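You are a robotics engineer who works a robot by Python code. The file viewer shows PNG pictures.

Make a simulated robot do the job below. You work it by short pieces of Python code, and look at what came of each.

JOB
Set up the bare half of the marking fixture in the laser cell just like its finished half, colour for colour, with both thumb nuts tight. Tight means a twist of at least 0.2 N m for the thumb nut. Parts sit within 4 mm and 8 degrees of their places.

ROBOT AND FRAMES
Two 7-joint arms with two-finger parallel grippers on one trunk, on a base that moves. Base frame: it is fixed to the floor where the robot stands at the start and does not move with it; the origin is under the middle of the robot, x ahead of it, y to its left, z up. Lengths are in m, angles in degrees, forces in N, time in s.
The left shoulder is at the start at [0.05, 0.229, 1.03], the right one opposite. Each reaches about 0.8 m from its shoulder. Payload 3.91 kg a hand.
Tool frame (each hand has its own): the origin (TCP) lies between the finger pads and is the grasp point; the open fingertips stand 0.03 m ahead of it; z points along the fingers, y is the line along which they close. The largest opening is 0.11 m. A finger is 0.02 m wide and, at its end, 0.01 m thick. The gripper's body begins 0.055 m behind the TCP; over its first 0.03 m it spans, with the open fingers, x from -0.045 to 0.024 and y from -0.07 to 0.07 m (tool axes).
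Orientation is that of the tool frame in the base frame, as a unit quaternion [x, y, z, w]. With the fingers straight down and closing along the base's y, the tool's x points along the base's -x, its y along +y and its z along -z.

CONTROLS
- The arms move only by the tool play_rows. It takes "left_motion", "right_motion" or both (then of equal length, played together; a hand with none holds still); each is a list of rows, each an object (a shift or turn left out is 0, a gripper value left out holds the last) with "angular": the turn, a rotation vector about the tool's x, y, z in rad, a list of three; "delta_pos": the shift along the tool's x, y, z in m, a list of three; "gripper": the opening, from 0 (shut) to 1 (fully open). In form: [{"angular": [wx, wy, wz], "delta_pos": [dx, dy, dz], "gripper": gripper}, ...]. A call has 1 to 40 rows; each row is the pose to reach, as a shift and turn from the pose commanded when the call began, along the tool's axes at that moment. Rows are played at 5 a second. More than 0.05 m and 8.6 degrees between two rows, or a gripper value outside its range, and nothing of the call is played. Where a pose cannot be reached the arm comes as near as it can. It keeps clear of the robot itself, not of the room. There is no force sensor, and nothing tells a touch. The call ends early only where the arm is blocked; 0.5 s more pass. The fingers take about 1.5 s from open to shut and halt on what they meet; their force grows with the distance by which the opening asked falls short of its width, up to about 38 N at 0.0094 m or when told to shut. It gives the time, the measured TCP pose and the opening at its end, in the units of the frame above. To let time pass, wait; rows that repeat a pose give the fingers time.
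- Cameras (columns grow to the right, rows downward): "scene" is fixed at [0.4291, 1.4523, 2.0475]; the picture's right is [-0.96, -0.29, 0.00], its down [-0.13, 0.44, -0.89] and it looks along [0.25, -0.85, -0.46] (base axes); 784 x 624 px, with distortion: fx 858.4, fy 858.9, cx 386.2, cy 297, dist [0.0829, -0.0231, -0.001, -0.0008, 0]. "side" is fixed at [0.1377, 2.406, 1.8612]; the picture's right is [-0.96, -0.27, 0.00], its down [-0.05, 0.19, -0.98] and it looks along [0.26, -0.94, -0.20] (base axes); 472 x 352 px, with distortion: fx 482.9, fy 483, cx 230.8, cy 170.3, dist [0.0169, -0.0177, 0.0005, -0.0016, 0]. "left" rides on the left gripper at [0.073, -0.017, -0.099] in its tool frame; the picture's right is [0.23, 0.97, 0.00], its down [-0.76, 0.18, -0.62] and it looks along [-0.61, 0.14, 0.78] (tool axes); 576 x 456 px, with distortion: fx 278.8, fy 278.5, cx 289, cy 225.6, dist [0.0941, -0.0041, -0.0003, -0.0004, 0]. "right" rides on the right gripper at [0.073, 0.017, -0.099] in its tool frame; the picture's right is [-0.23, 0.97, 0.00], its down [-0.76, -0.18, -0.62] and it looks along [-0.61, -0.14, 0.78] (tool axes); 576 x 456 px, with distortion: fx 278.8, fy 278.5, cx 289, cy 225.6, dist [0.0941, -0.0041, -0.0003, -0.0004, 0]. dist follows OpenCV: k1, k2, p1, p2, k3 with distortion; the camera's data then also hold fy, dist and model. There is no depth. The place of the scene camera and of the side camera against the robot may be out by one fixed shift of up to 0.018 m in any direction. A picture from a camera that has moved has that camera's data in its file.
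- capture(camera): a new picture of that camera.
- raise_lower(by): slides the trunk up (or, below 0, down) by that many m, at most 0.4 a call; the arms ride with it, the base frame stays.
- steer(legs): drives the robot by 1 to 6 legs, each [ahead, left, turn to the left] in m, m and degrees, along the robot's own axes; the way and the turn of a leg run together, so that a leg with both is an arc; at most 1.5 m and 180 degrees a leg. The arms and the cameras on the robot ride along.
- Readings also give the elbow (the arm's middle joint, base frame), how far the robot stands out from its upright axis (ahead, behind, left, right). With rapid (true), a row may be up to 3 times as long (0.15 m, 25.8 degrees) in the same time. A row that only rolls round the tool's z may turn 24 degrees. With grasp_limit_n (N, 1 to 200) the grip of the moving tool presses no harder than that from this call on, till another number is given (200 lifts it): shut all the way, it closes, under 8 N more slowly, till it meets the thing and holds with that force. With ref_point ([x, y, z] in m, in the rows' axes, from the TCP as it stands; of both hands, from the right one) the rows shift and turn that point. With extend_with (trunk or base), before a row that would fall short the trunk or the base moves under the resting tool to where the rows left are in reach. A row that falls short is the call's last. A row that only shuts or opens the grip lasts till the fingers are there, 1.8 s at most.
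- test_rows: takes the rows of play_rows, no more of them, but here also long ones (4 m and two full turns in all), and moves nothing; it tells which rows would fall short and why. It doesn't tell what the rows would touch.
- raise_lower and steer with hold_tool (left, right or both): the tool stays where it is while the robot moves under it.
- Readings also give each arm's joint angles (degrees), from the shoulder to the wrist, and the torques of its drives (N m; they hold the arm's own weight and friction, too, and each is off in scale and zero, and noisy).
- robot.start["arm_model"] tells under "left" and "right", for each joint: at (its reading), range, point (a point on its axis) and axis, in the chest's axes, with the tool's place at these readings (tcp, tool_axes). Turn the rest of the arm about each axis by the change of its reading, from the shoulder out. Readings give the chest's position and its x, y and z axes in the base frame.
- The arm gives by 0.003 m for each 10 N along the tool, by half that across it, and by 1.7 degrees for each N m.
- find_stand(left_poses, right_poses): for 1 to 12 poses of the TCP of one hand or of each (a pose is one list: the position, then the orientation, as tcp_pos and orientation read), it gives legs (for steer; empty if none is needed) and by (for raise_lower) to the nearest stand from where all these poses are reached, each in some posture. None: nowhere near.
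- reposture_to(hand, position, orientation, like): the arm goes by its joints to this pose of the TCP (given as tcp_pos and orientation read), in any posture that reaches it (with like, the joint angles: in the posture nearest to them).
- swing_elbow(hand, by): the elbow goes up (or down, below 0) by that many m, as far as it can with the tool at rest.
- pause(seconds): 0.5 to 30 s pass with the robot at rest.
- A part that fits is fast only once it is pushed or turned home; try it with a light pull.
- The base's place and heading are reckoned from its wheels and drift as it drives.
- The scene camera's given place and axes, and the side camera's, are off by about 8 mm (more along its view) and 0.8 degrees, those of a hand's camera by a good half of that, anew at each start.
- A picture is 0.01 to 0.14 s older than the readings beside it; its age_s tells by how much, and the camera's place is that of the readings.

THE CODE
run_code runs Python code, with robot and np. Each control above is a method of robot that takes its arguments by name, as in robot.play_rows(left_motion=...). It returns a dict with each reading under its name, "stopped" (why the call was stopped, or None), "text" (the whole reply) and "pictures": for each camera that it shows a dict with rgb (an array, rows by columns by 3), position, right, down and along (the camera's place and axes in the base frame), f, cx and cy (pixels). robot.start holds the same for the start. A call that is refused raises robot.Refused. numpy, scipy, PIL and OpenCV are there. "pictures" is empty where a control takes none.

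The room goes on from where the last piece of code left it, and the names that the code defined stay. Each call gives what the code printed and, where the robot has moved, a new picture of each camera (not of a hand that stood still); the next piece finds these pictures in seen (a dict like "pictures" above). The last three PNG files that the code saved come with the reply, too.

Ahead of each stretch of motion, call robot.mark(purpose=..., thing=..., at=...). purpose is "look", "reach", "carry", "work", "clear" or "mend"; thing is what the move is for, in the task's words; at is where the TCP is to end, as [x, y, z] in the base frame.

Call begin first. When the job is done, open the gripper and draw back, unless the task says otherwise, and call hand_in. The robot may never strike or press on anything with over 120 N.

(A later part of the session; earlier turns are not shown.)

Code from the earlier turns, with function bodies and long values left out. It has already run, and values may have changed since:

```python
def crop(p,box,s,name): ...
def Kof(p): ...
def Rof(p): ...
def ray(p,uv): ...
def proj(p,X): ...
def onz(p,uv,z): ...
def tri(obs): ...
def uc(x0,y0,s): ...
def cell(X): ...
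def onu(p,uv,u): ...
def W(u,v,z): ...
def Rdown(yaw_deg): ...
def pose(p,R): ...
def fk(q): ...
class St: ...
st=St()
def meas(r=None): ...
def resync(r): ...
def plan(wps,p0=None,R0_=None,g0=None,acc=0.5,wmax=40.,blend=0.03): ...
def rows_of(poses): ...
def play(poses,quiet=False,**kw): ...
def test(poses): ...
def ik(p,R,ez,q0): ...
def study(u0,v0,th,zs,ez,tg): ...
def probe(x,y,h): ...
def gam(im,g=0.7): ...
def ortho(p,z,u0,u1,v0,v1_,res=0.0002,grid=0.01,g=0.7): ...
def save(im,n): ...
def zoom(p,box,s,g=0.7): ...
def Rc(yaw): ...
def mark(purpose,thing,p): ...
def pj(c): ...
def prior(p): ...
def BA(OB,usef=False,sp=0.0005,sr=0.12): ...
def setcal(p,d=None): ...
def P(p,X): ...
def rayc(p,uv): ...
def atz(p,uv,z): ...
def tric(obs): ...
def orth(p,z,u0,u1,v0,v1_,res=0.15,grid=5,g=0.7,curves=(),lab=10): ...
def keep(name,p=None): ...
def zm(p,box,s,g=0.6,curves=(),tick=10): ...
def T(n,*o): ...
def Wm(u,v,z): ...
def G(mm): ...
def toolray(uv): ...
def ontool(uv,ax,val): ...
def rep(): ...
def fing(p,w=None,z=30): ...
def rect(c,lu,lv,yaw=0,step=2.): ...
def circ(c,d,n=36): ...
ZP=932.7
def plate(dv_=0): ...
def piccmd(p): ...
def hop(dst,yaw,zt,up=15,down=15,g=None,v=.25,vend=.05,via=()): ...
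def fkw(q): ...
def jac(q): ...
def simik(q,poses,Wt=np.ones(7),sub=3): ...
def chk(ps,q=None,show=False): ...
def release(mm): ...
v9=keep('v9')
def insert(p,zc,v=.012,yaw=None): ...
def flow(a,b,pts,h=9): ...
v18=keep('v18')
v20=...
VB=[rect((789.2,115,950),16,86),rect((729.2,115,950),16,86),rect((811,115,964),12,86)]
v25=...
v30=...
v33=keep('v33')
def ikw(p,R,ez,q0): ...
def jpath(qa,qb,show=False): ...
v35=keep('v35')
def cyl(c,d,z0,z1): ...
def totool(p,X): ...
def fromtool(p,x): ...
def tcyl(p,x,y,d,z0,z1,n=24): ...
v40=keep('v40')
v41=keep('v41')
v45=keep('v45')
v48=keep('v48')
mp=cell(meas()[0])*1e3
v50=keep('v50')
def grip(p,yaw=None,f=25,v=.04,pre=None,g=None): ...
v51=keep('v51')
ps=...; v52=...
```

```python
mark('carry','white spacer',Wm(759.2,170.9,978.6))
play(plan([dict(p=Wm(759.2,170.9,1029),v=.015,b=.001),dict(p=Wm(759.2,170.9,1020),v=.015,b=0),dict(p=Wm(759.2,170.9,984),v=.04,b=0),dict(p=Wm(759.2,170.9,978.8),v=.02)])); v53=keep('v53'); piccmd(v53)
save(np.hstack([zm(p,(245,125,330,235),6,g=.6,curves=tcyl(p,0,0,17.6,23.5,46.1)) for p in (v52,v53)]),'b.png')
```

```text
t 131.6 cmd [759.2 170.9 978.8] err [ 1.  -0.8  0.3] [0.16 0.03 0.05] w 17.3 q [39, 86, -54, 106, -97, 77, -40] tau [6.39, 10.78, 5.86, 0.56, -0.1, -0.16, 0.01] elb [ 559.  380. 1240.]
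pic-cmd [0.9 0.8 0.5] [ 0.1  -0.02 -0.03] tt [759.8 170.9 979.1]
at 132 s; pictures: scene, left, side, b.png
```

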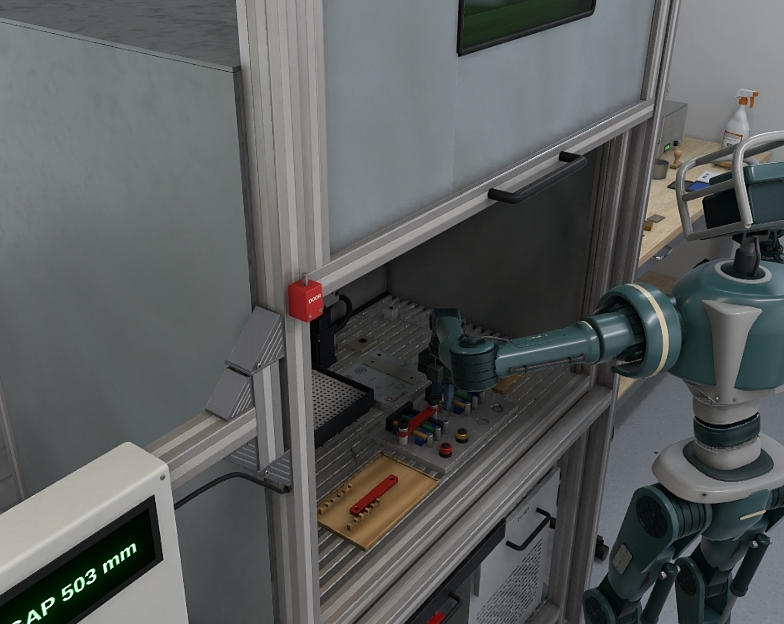

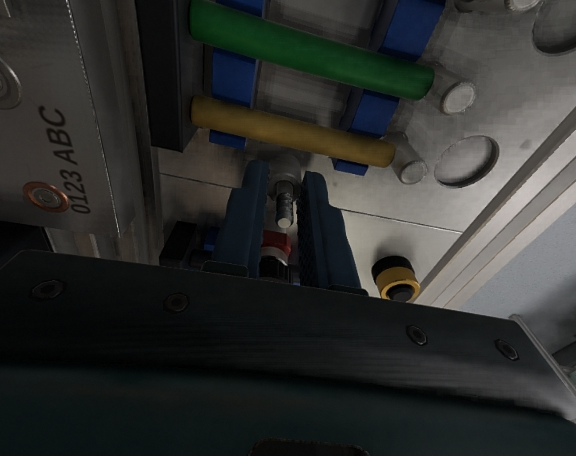

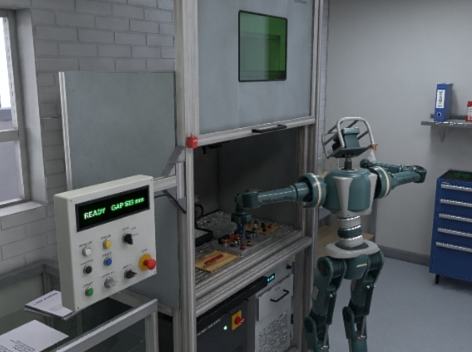

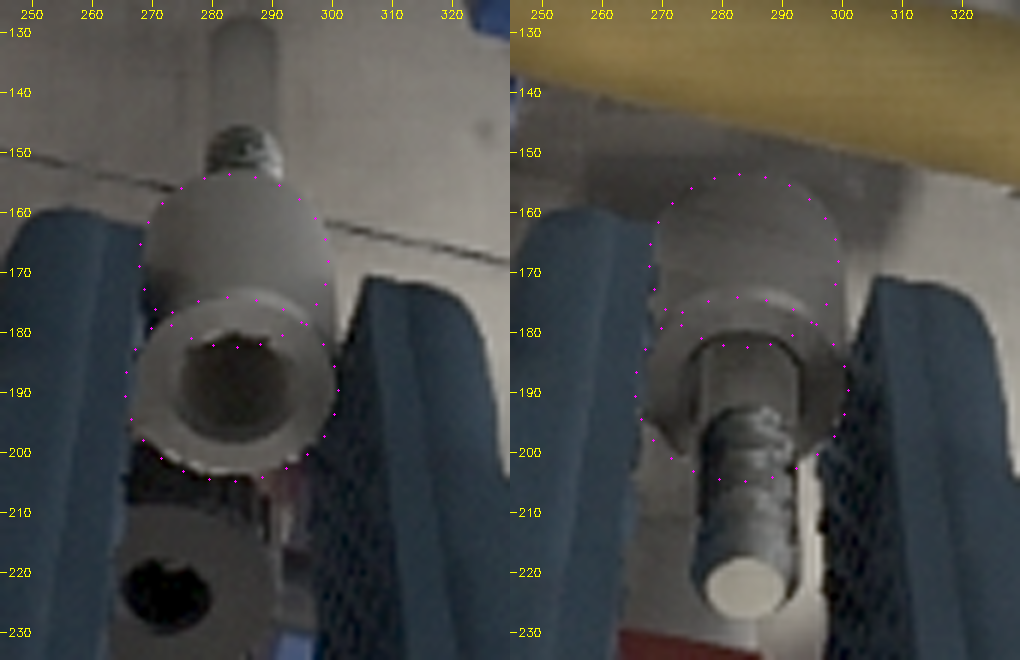

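```python
mark('clear','white spacer',st.p+[0,0,.04]); release(25)
ps=hop((821.4,-69.6,985),90,1035,up=32,down=11,g=G(25)); chk(ps);test(ps)
mark('reach','second white spacer',Wm(821.4,-69.6,969))
play(ps); v54=keep('v54'); piccmd(v54)
save(orth(v54,945.8,795,850,-105,-45,0.1,g=.8,curves=cyl((821,-70),17.6,923.2,945.8)),'a.png')
```

```text
rows 12 end q [  60.   40.  -57.   78. -115.   97.  -30.] margin [106.  59.  90.  36.  49.  12. 132.] elbow z 1147.0 1250.0 max dq 9.4
every row is in reach
t 135.2 cmd [821.4 -69.6 985. ] err [1.  0.3 0.6] [ 0.16  0.03 -0.04] w 25.0 q [60, 40, -58, 78, -115, 96, -29] tau [15.97, 4.5, 6.11, 2.72, 0.1, -0.05, 0.02] elb [ 660.  180. 1149.]
pic-cmd [ 0.6 -0.5 -1.8] [ 0.08 -0.07 -0.16] tt [821.9 -69.7 984.6]
at 135 s; pictures: scene, left, side, a.png
```

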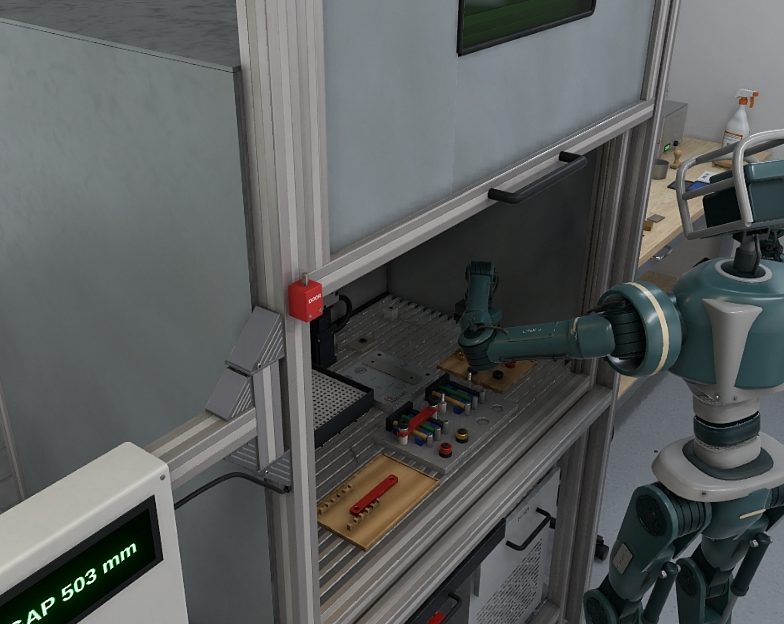

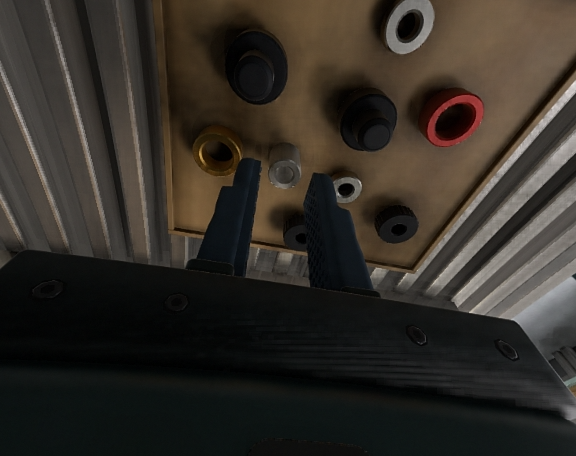

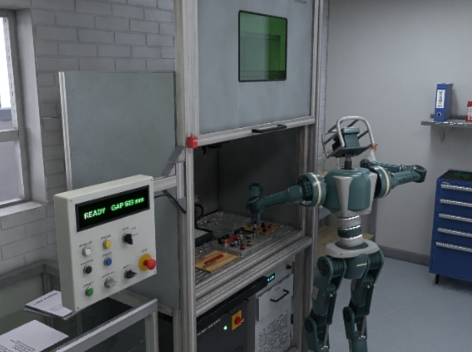

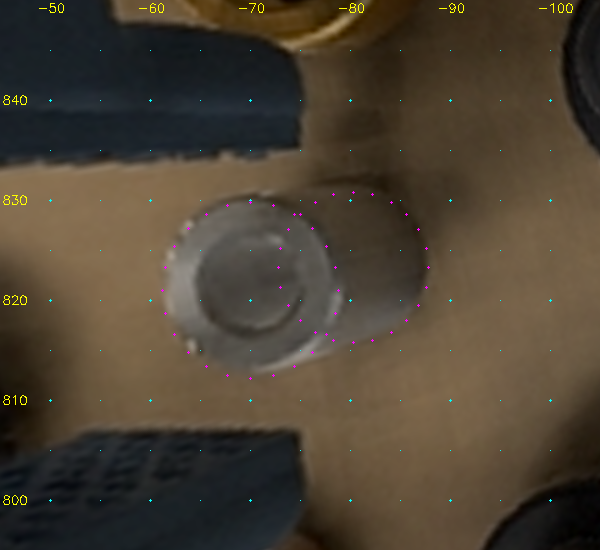

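```python
mark('reach','second white spacer',Wm(821.3,-70,969))
grip((821.3,-70.0,969.3),90,f=15); v55=keep('v55'); piccmd(v55)
print('bottom in tool',v55['tt'][2]*1e3-923.2)
if 15<st.last['left_width']*1e3<19:
    ps=hop((759.2,58.8,1032),90,1041,up=35,down=4,vend=.03); chk(ps);test(ps)
    mark('carry','second white spacer',Wm(759.2,58.8,979))
    play(ps); v56=keep('v56'); piccmd(v56)
    save(np.hstack([zm(p,(255,115,320,215),7,g=.6,curves=tcyl(p,0,0,17.6,23.5,46.1)+tcyl(p,0,0,9,24.5,24.5)) for p in (v52,v55,v56)]),'b.png')
    save(orth(v56,ZP,730,790,30,100,0.1,g=.55,curves=plate()),'a.png')
```

```text
t 136.9 cmd [821.3 -70.  969.3] err [-0.1 -0.6  0.8] [ 0.22  0.12 -0.04] w 17.5 q [59, 40, -58, 77, -115, 95, -30] tau [16.87, 4.23, 6.1, 2.67, 0.02, 0.13, -0.01] elb [ 654.  178. 1148.]
pic-cmd [ 0.6 -0.9 -0.4] [ 0.18  0.05 -0.22] tt [821.5 -70.5 969.4]
bottom in tool 46.21784166276177
rows 9 end q [  51.   68.  -50.  107. -102.   97.  -26.] margin [106.  63.  89.  37.  49.  12. 142.] elbow z 1146.0 1189.0 max dq 9.5
every row is in reach
t 139.1 cmd [ 759.2   58.8 1032. ] err [-0.1  0.1 -0.5] [ 0.22  0.12 -0.04] w 17.0 q [51, 68, -51, 107, -102, 97, -26] tau [10.56, 6.69, 6.83, 1.66, -0.08, 0.03, 0.01] elb [ 607.  317. 1194.]
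pic-cmd [-0.8 -0.9 -0.4] [ 0.14  0.09 -0.09] tt [ 758.9   58.5 1031.7]
at 139 s; pictures: scene, left, side, b.png, a.png
```

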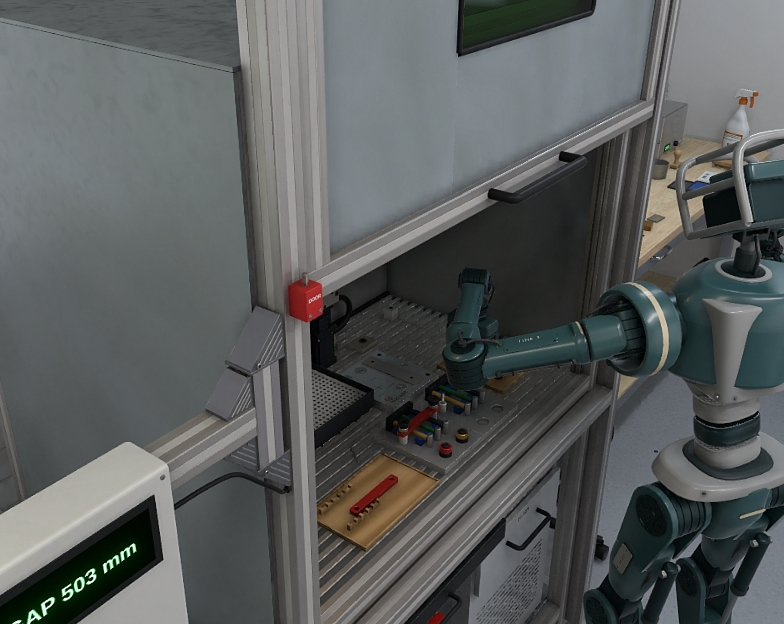

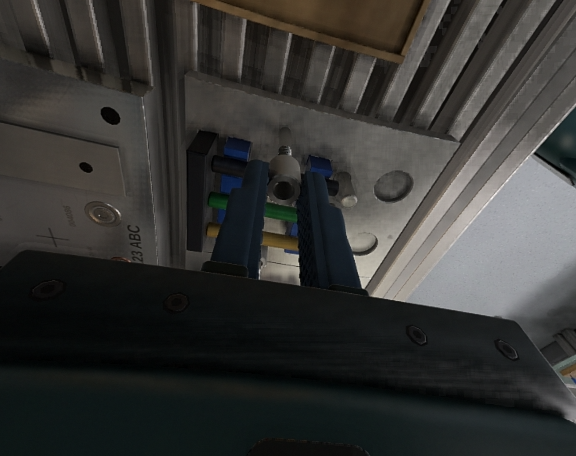

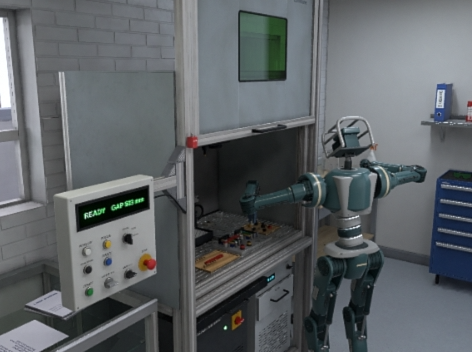

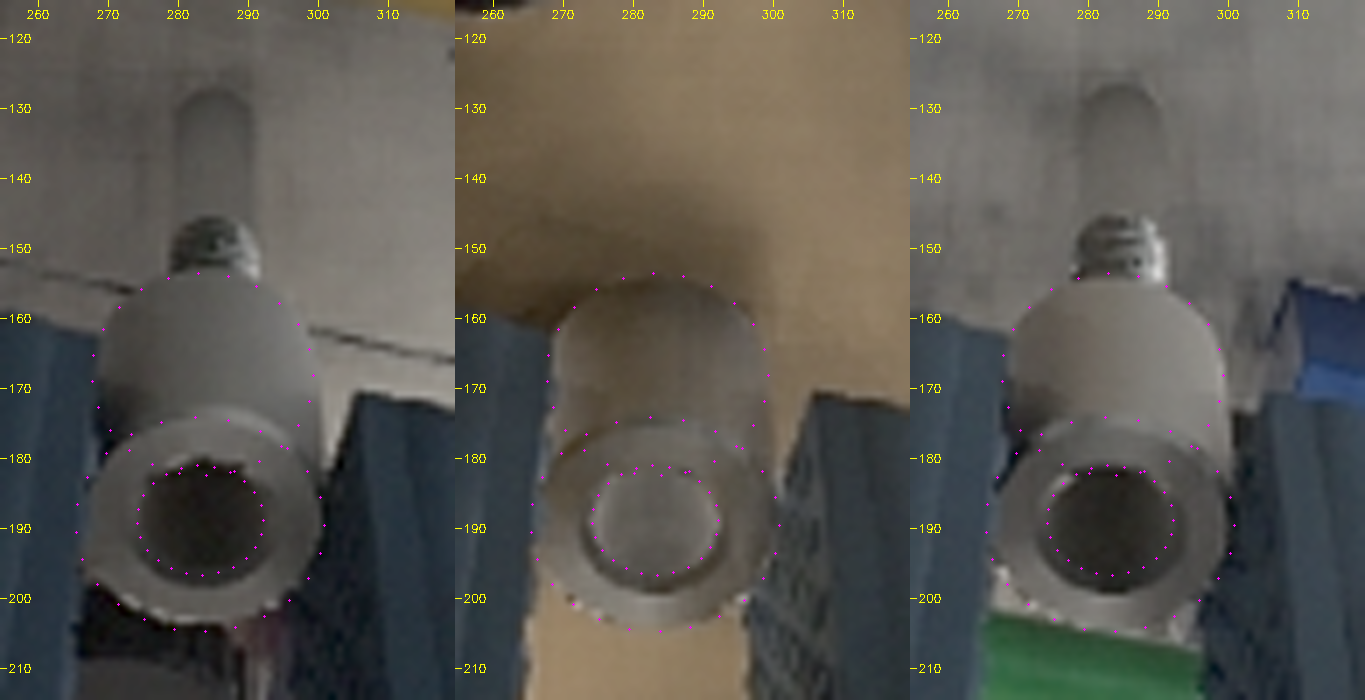

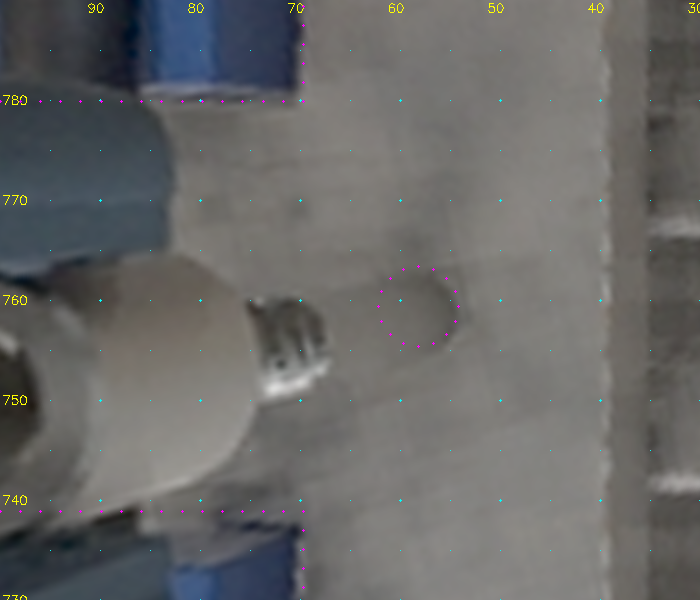

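```python
def slide(u,v,z0,z1,v1=.015,v2=.04):
    play(plan([dict(p=Wm(u,v,z0),v=.015,b=.001),dict(p=Wm(u,v,z0-9),v=v1,b=0),dict(p=Wm(u,v,z1+5),v=v2,b=0),dict(p=Wm(u,v,z1),v=.02)]))
mark('carry','second white spacer',Wm(759.3,58.3,978.6))
slide(759.3,58.3,1029,978.6); v57=keep('v57'); piccmd(v57)
save(np.hstack([zm(p,(245,125,330,235),5,g=.6,curves=tcyl(p,0,0,17.6,23.5,46.1)) for p in (v56,v57)]),'b.png')
save(np.vstack([orth(v9,933,675,740,480,570,0.14),orth(v18,933,675,740,410,500,0.14)]),'a.png')
```

```text
t 141.5 cmd [759.3  58.3 978.6] err [-0.4  0.1  1.4] [ 0.22  0.12 -0.04] w 17.0 q [46, 67, -54, 105, -107, 90, -27] tau [9.43, 7.27, 5.7, 1.41, -0.11, -0.24, -0.07] elb [ 608.  315. 1177.]
pic-cmd [-1.  -0.2  0.7] [ 0.17  0.04 -0.02] tt [758.9  58.3 979.3]
at 142 s; pictures: scene, left, side, b.png, a.png
```

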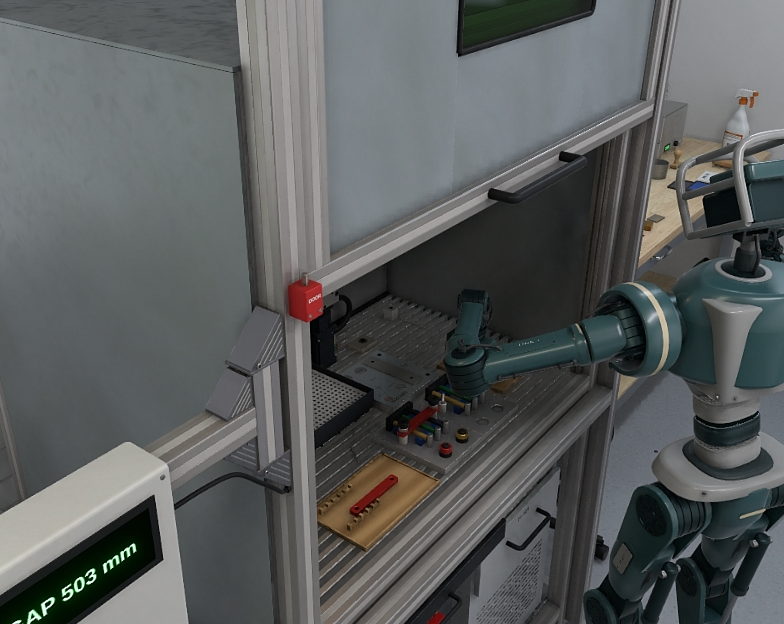

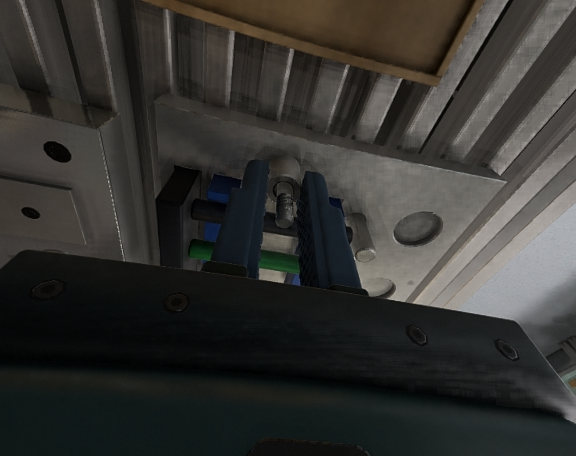

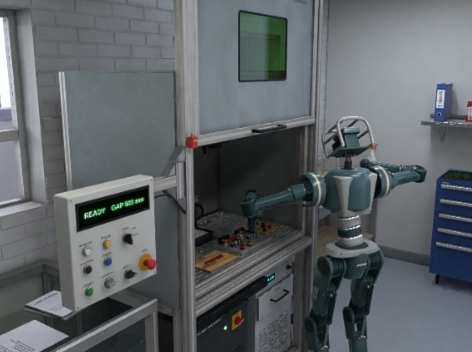

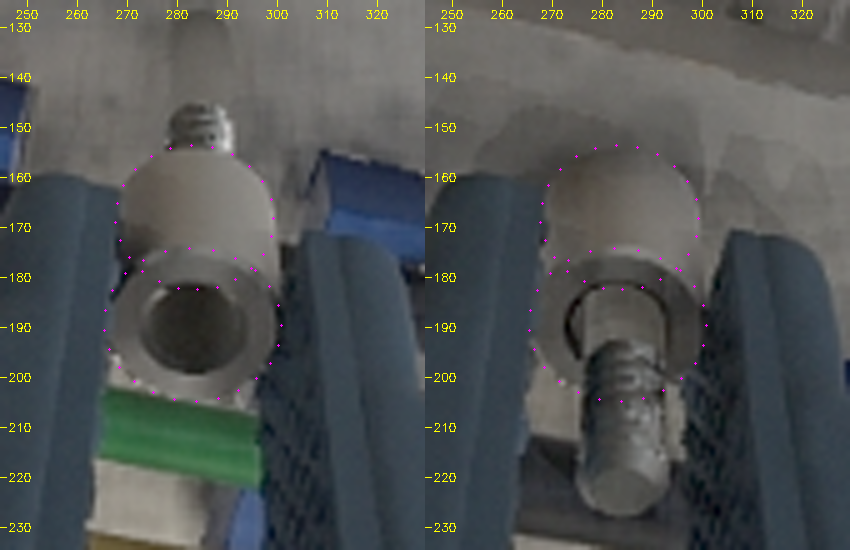

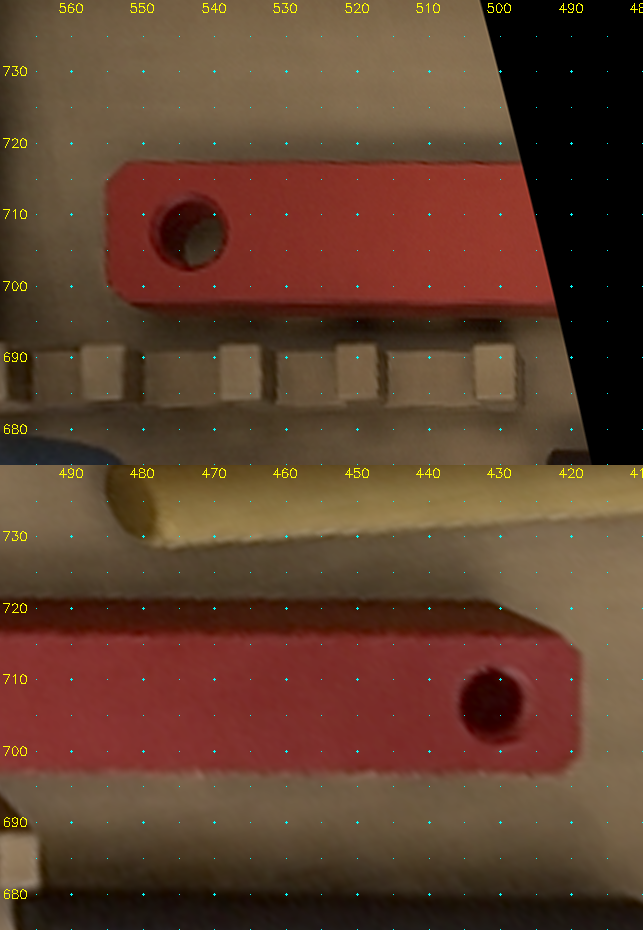

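```python
sg=st.g; st.g=G(25)
ps=hop((707,483.2,974),89.8,1040,up=35,down=11,g=G(28)); st.g=sg
qe=chk(ps,show=False);test(ps)
if qe[0]<160 and qe[1]<145:
    mark('clear','second white spacer',st.p+[0,0,.04]); release(25)
    mark('reach','red clamp bar',Wm(707,483.2,957))
    play(ps); v58=keep('v58'); piccmd(v58)
    save(orth(v58,933,675,740,410,570,0.12),'a.png')
```

```text
rows 16 end q [  48.  112.  -90.   79.  -65.   56. -100.] margin [108.  29.  57.  32.  58.  18.  72.] elbow z 1177.0 1354.0 max dq 9.9
every row is in reach
t 145.7 cmd [707.  483.2 974. ] err [ 1.3 -0.5  0.2] [-0.13 -0.19  0.25] w 27.2 q [46, 112, -89, 79, -63, 55, -101] tau [-0.12, 14.51, 5.01, -1.76, -0.01, -0.05, -0.05] elb [ 462.  419. 1326.]
pic-cmd [-1.   0.  -0.8] [-0.26 -0.18  0.11] tt [707.1 483.  973.8]
at 146 s; pictures: scene, left, side, a.png
```

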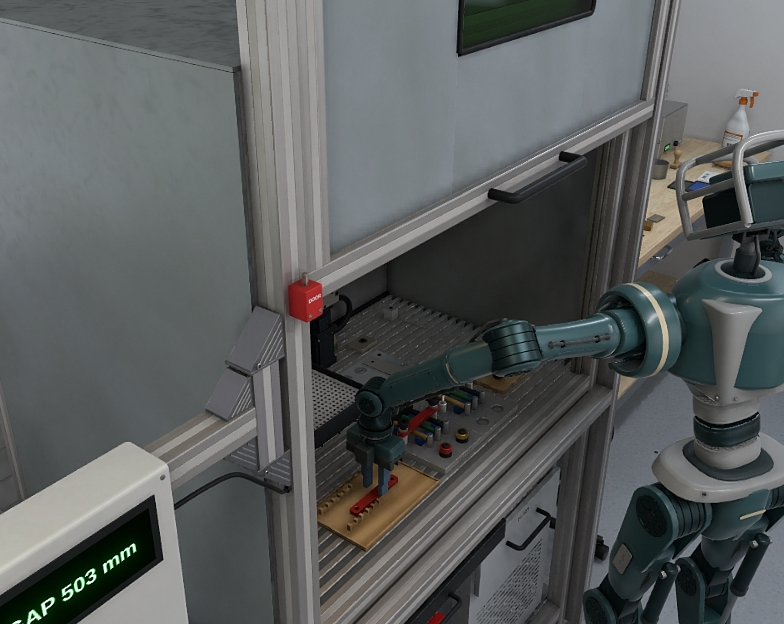

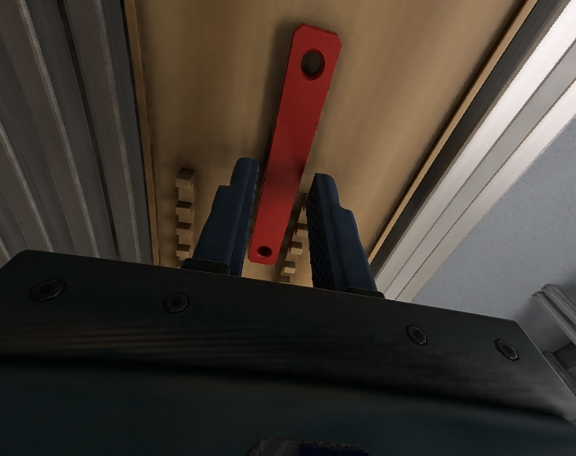

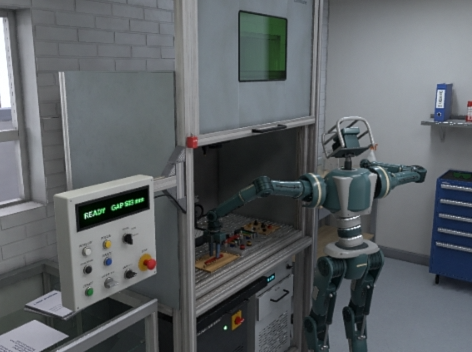

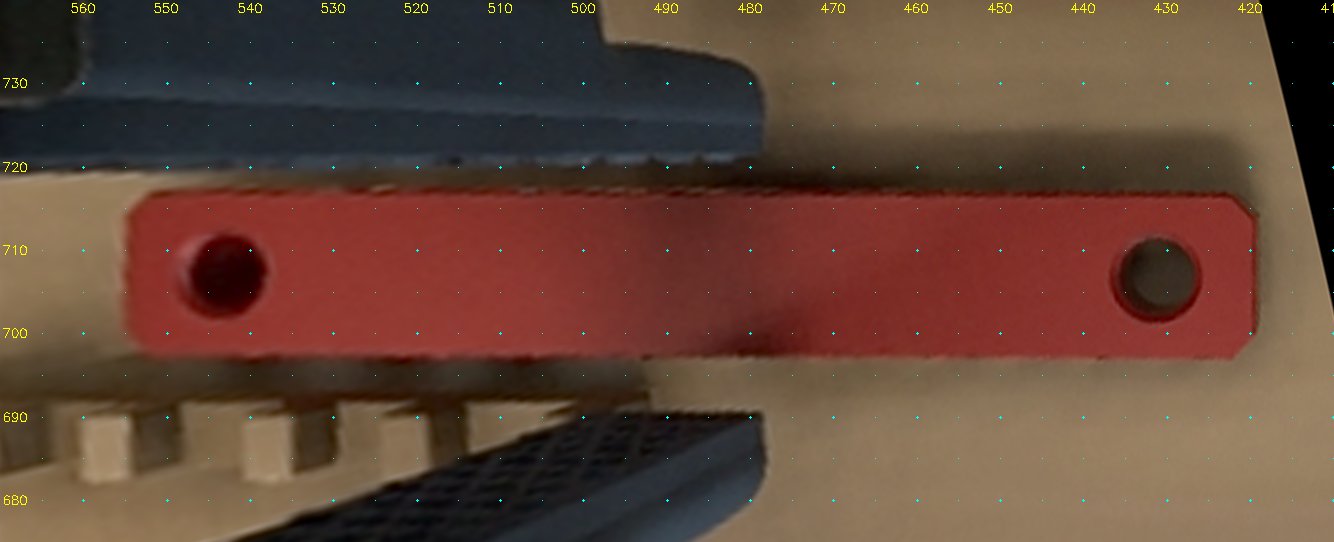

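```python
mark('reach','red clamp bar',Wm(706.9,483.2,957))
grip((706.9,483.2,957.0),89.7,f=30); v59=keep('v59'); piccmd(v59)
zb=v59['tt'][2]*1e3-923.2; print('bottom in tool',zb)
if 18<st.last['left_width']*1e3<22:
    ps=hop((759.2,110.4,1019.5),90.05,1038,up=20,down=8,vend=.03); chk(ps);test(ps)
    mark('carry','red clamp bar',Wm(759.2,110.4,990))
    play(ps); v60=keep('v60'); piccmd(v60)
    zt=v60['tt'][2]*1e3-zb+9.8; print('bar top',zt)
    save(np.vstack([orth(v59,933,680,735,410,570,0.12),orth(v60,zt,730,790,37,197,0.12)]),'a.png')
    save(orth(v60,950,700,825,35,200,0.13,g=.55,curves=VB+[circ((759.2,v,955.7),17.6,24) for v in (58.3,170.3)]),'b.png')
```

```text
t 147.4 cmd [706.9 483.2 957. ] err [0.  0.2 0. ] [-0.16 -0.03 -0.22] w 19.3 q [48, 110, -92, 78, -63, 53, -101] tau [-0.29, 14.68, 5.02, -2.1, 0.09, 0.04, -0.03] elb [ 470.  424. 1320.]
pic-cmd [-0.5  1.1 -0.4] [-0.26 -0.1  -0.31] tt [706.7 483.6 956.9]
bottom in tool 33.679023984446076
rows 14 end q [  44.   77.  -47.  108. -100.   91.  -32.] margin [106.  29.  56.  34.  64.  22.  72.] elbow z 1208.0 1354.0 max dq 9.6
every row is in reach
t 150.5 cmd [ 759.2  110.4 1019.5] err [0.  0.1 0.3] [0.16 0.03 0.  ] w 19.5 q [42, 76, -46, 108, -100, 91, -32] tau [9.59, 9.9, 6.99, 1.09, 0.02, 0.06, -0.09] elb [ 584.  354. 1208.]
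pic-cmd [ 0.7  0.1 -1.1] [ 0.15  0.   -0.23] tt [ 759.4  110.5 1019.2]
bar top 995.3536971190081
at 151 s; pictures: scene, left, side, a.png, b.png
```

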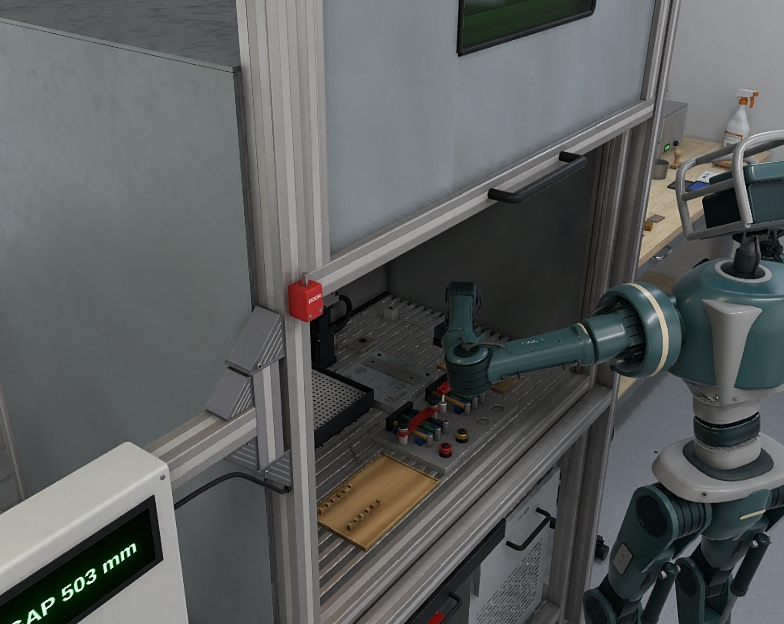

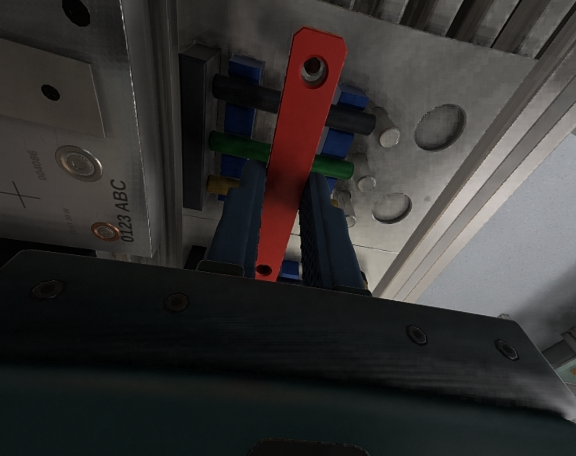

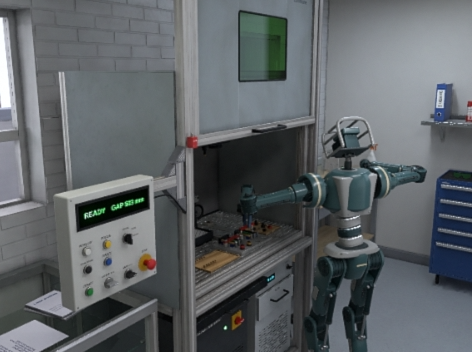

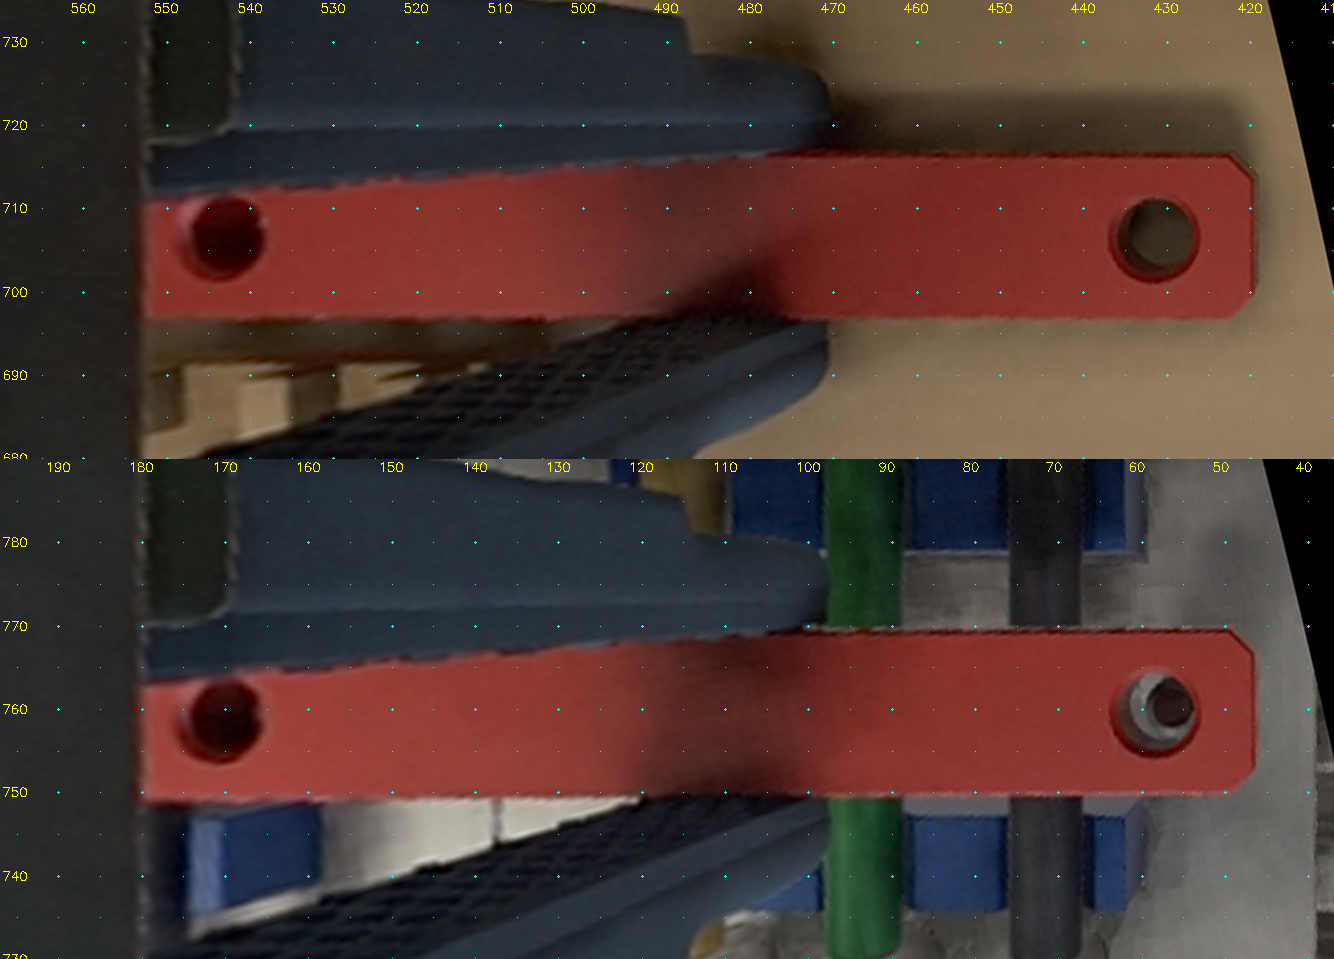

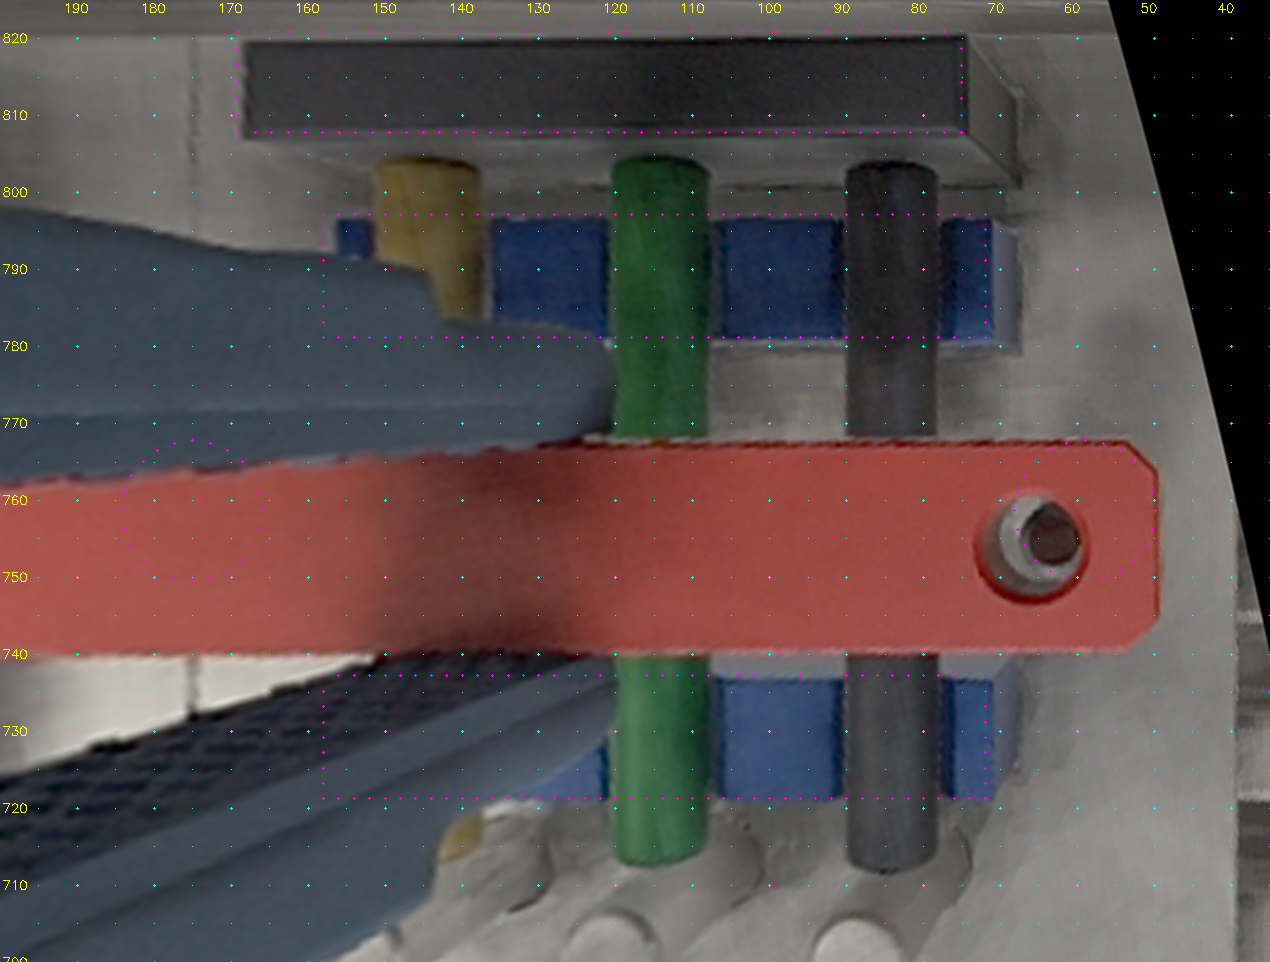

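```python
mark('carry','red clamp bar',Wm(758.7,110.5,989.8))
slide(758.7,110.5,1017,989.8,v1=.012,v2=.025); v61=keep('v61'); piccmd(v61)
save(orth(v61,966.3,730,790,37,197,0.12),'a.png')
```

```text
t 152.6 cmd [758.7 110.5 989.8] err [ 0.1 -0.3  0.9] [ 0.    0.   -0.16] w 19.5 q [40, 76, -47, 107, -103, 87, -32] tau [8.53, 11.16, 6.78, 1.27, 0.17, -0.02, -0.09] elb [ 581.  357. 1203.]
pic-cmd [ 0.7  0.2 -0.8] [-0.05 -0.14 -0.17] tt [759.  110.5 989.8]
at 153 s; pictures: scene, left, side, a.png
```

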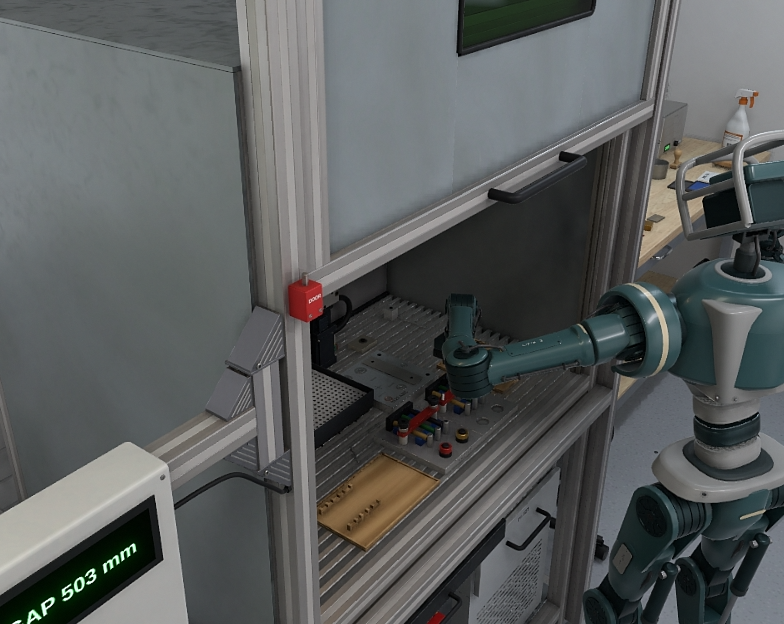

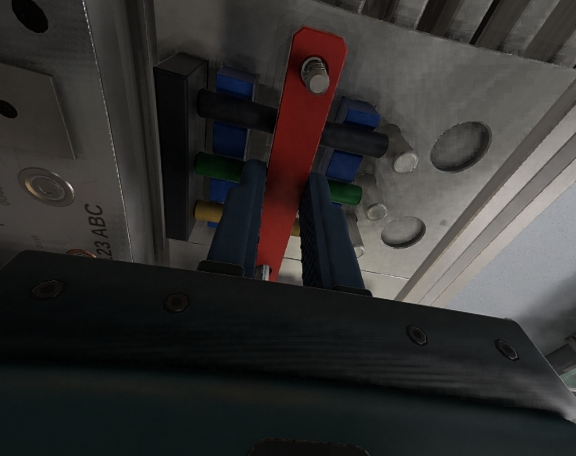

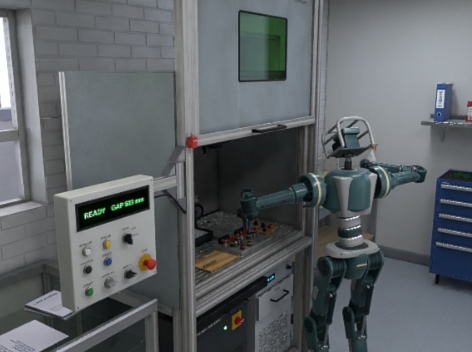

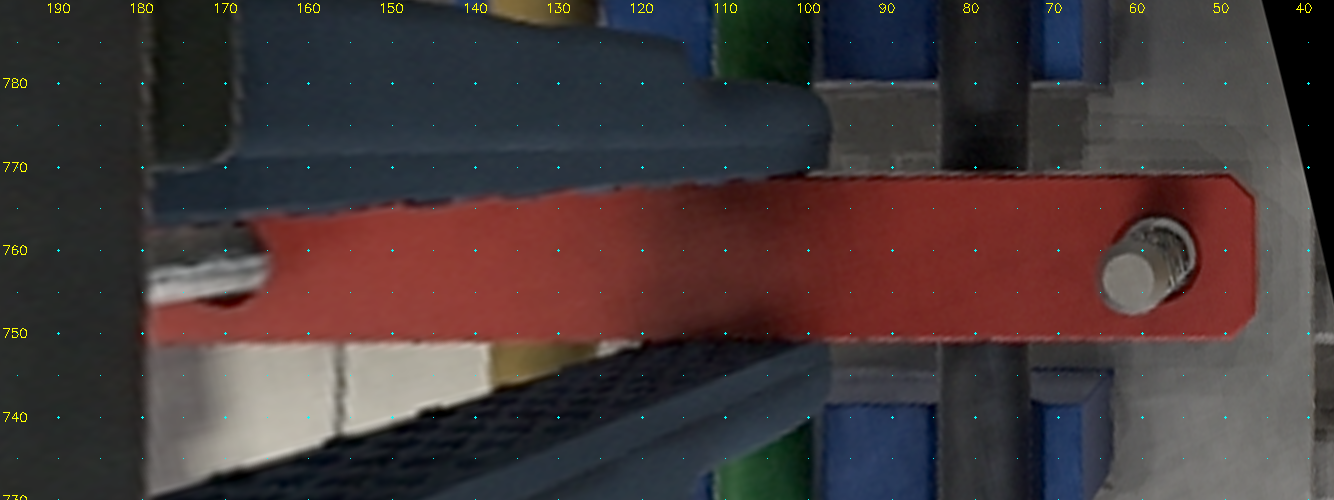

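```python
mark('clear','red clamp bar',st.p+[0,0,.03]); release(27); v62=keep('v62'); rep()
save(np.vstack([np.hstack([orth(p,929.2,762,802,-82,-42,0.12,g=.8) for p in (v30,v33,v50,v54,v45)]),np.hstack([orth(p,936,718,758,-64,-24,0.12,g=.5) for p in (v30,v33,v50,v54,v45)]),np.hstack([orth(p,936,778,818,-42,-2,0.12,g=.5) for p in (v30,v33,v50,v54,v45)])]),'a.png')
save(np.hstack([zm(v20,(0,90,130,230),6,g=.5),zm(v25,(70,100,200,240),6,g=.5)]),'b.png')
```

```text
t 153.1 cmd [758.7 110.5 989.8] err [ 0.1 -0.2  0.8] [ 0.09 -0.07  0.  ] w 27.4 q [40, 76, -47, 107, -103, 87, -32] tau [9.56, 9.96, 6.83, 1.22, -0.05, 0.16, -0.06] elb [ 584.  354. 1200.]
at 153 s; pictures: scene, left, side, a.png, b.png
```

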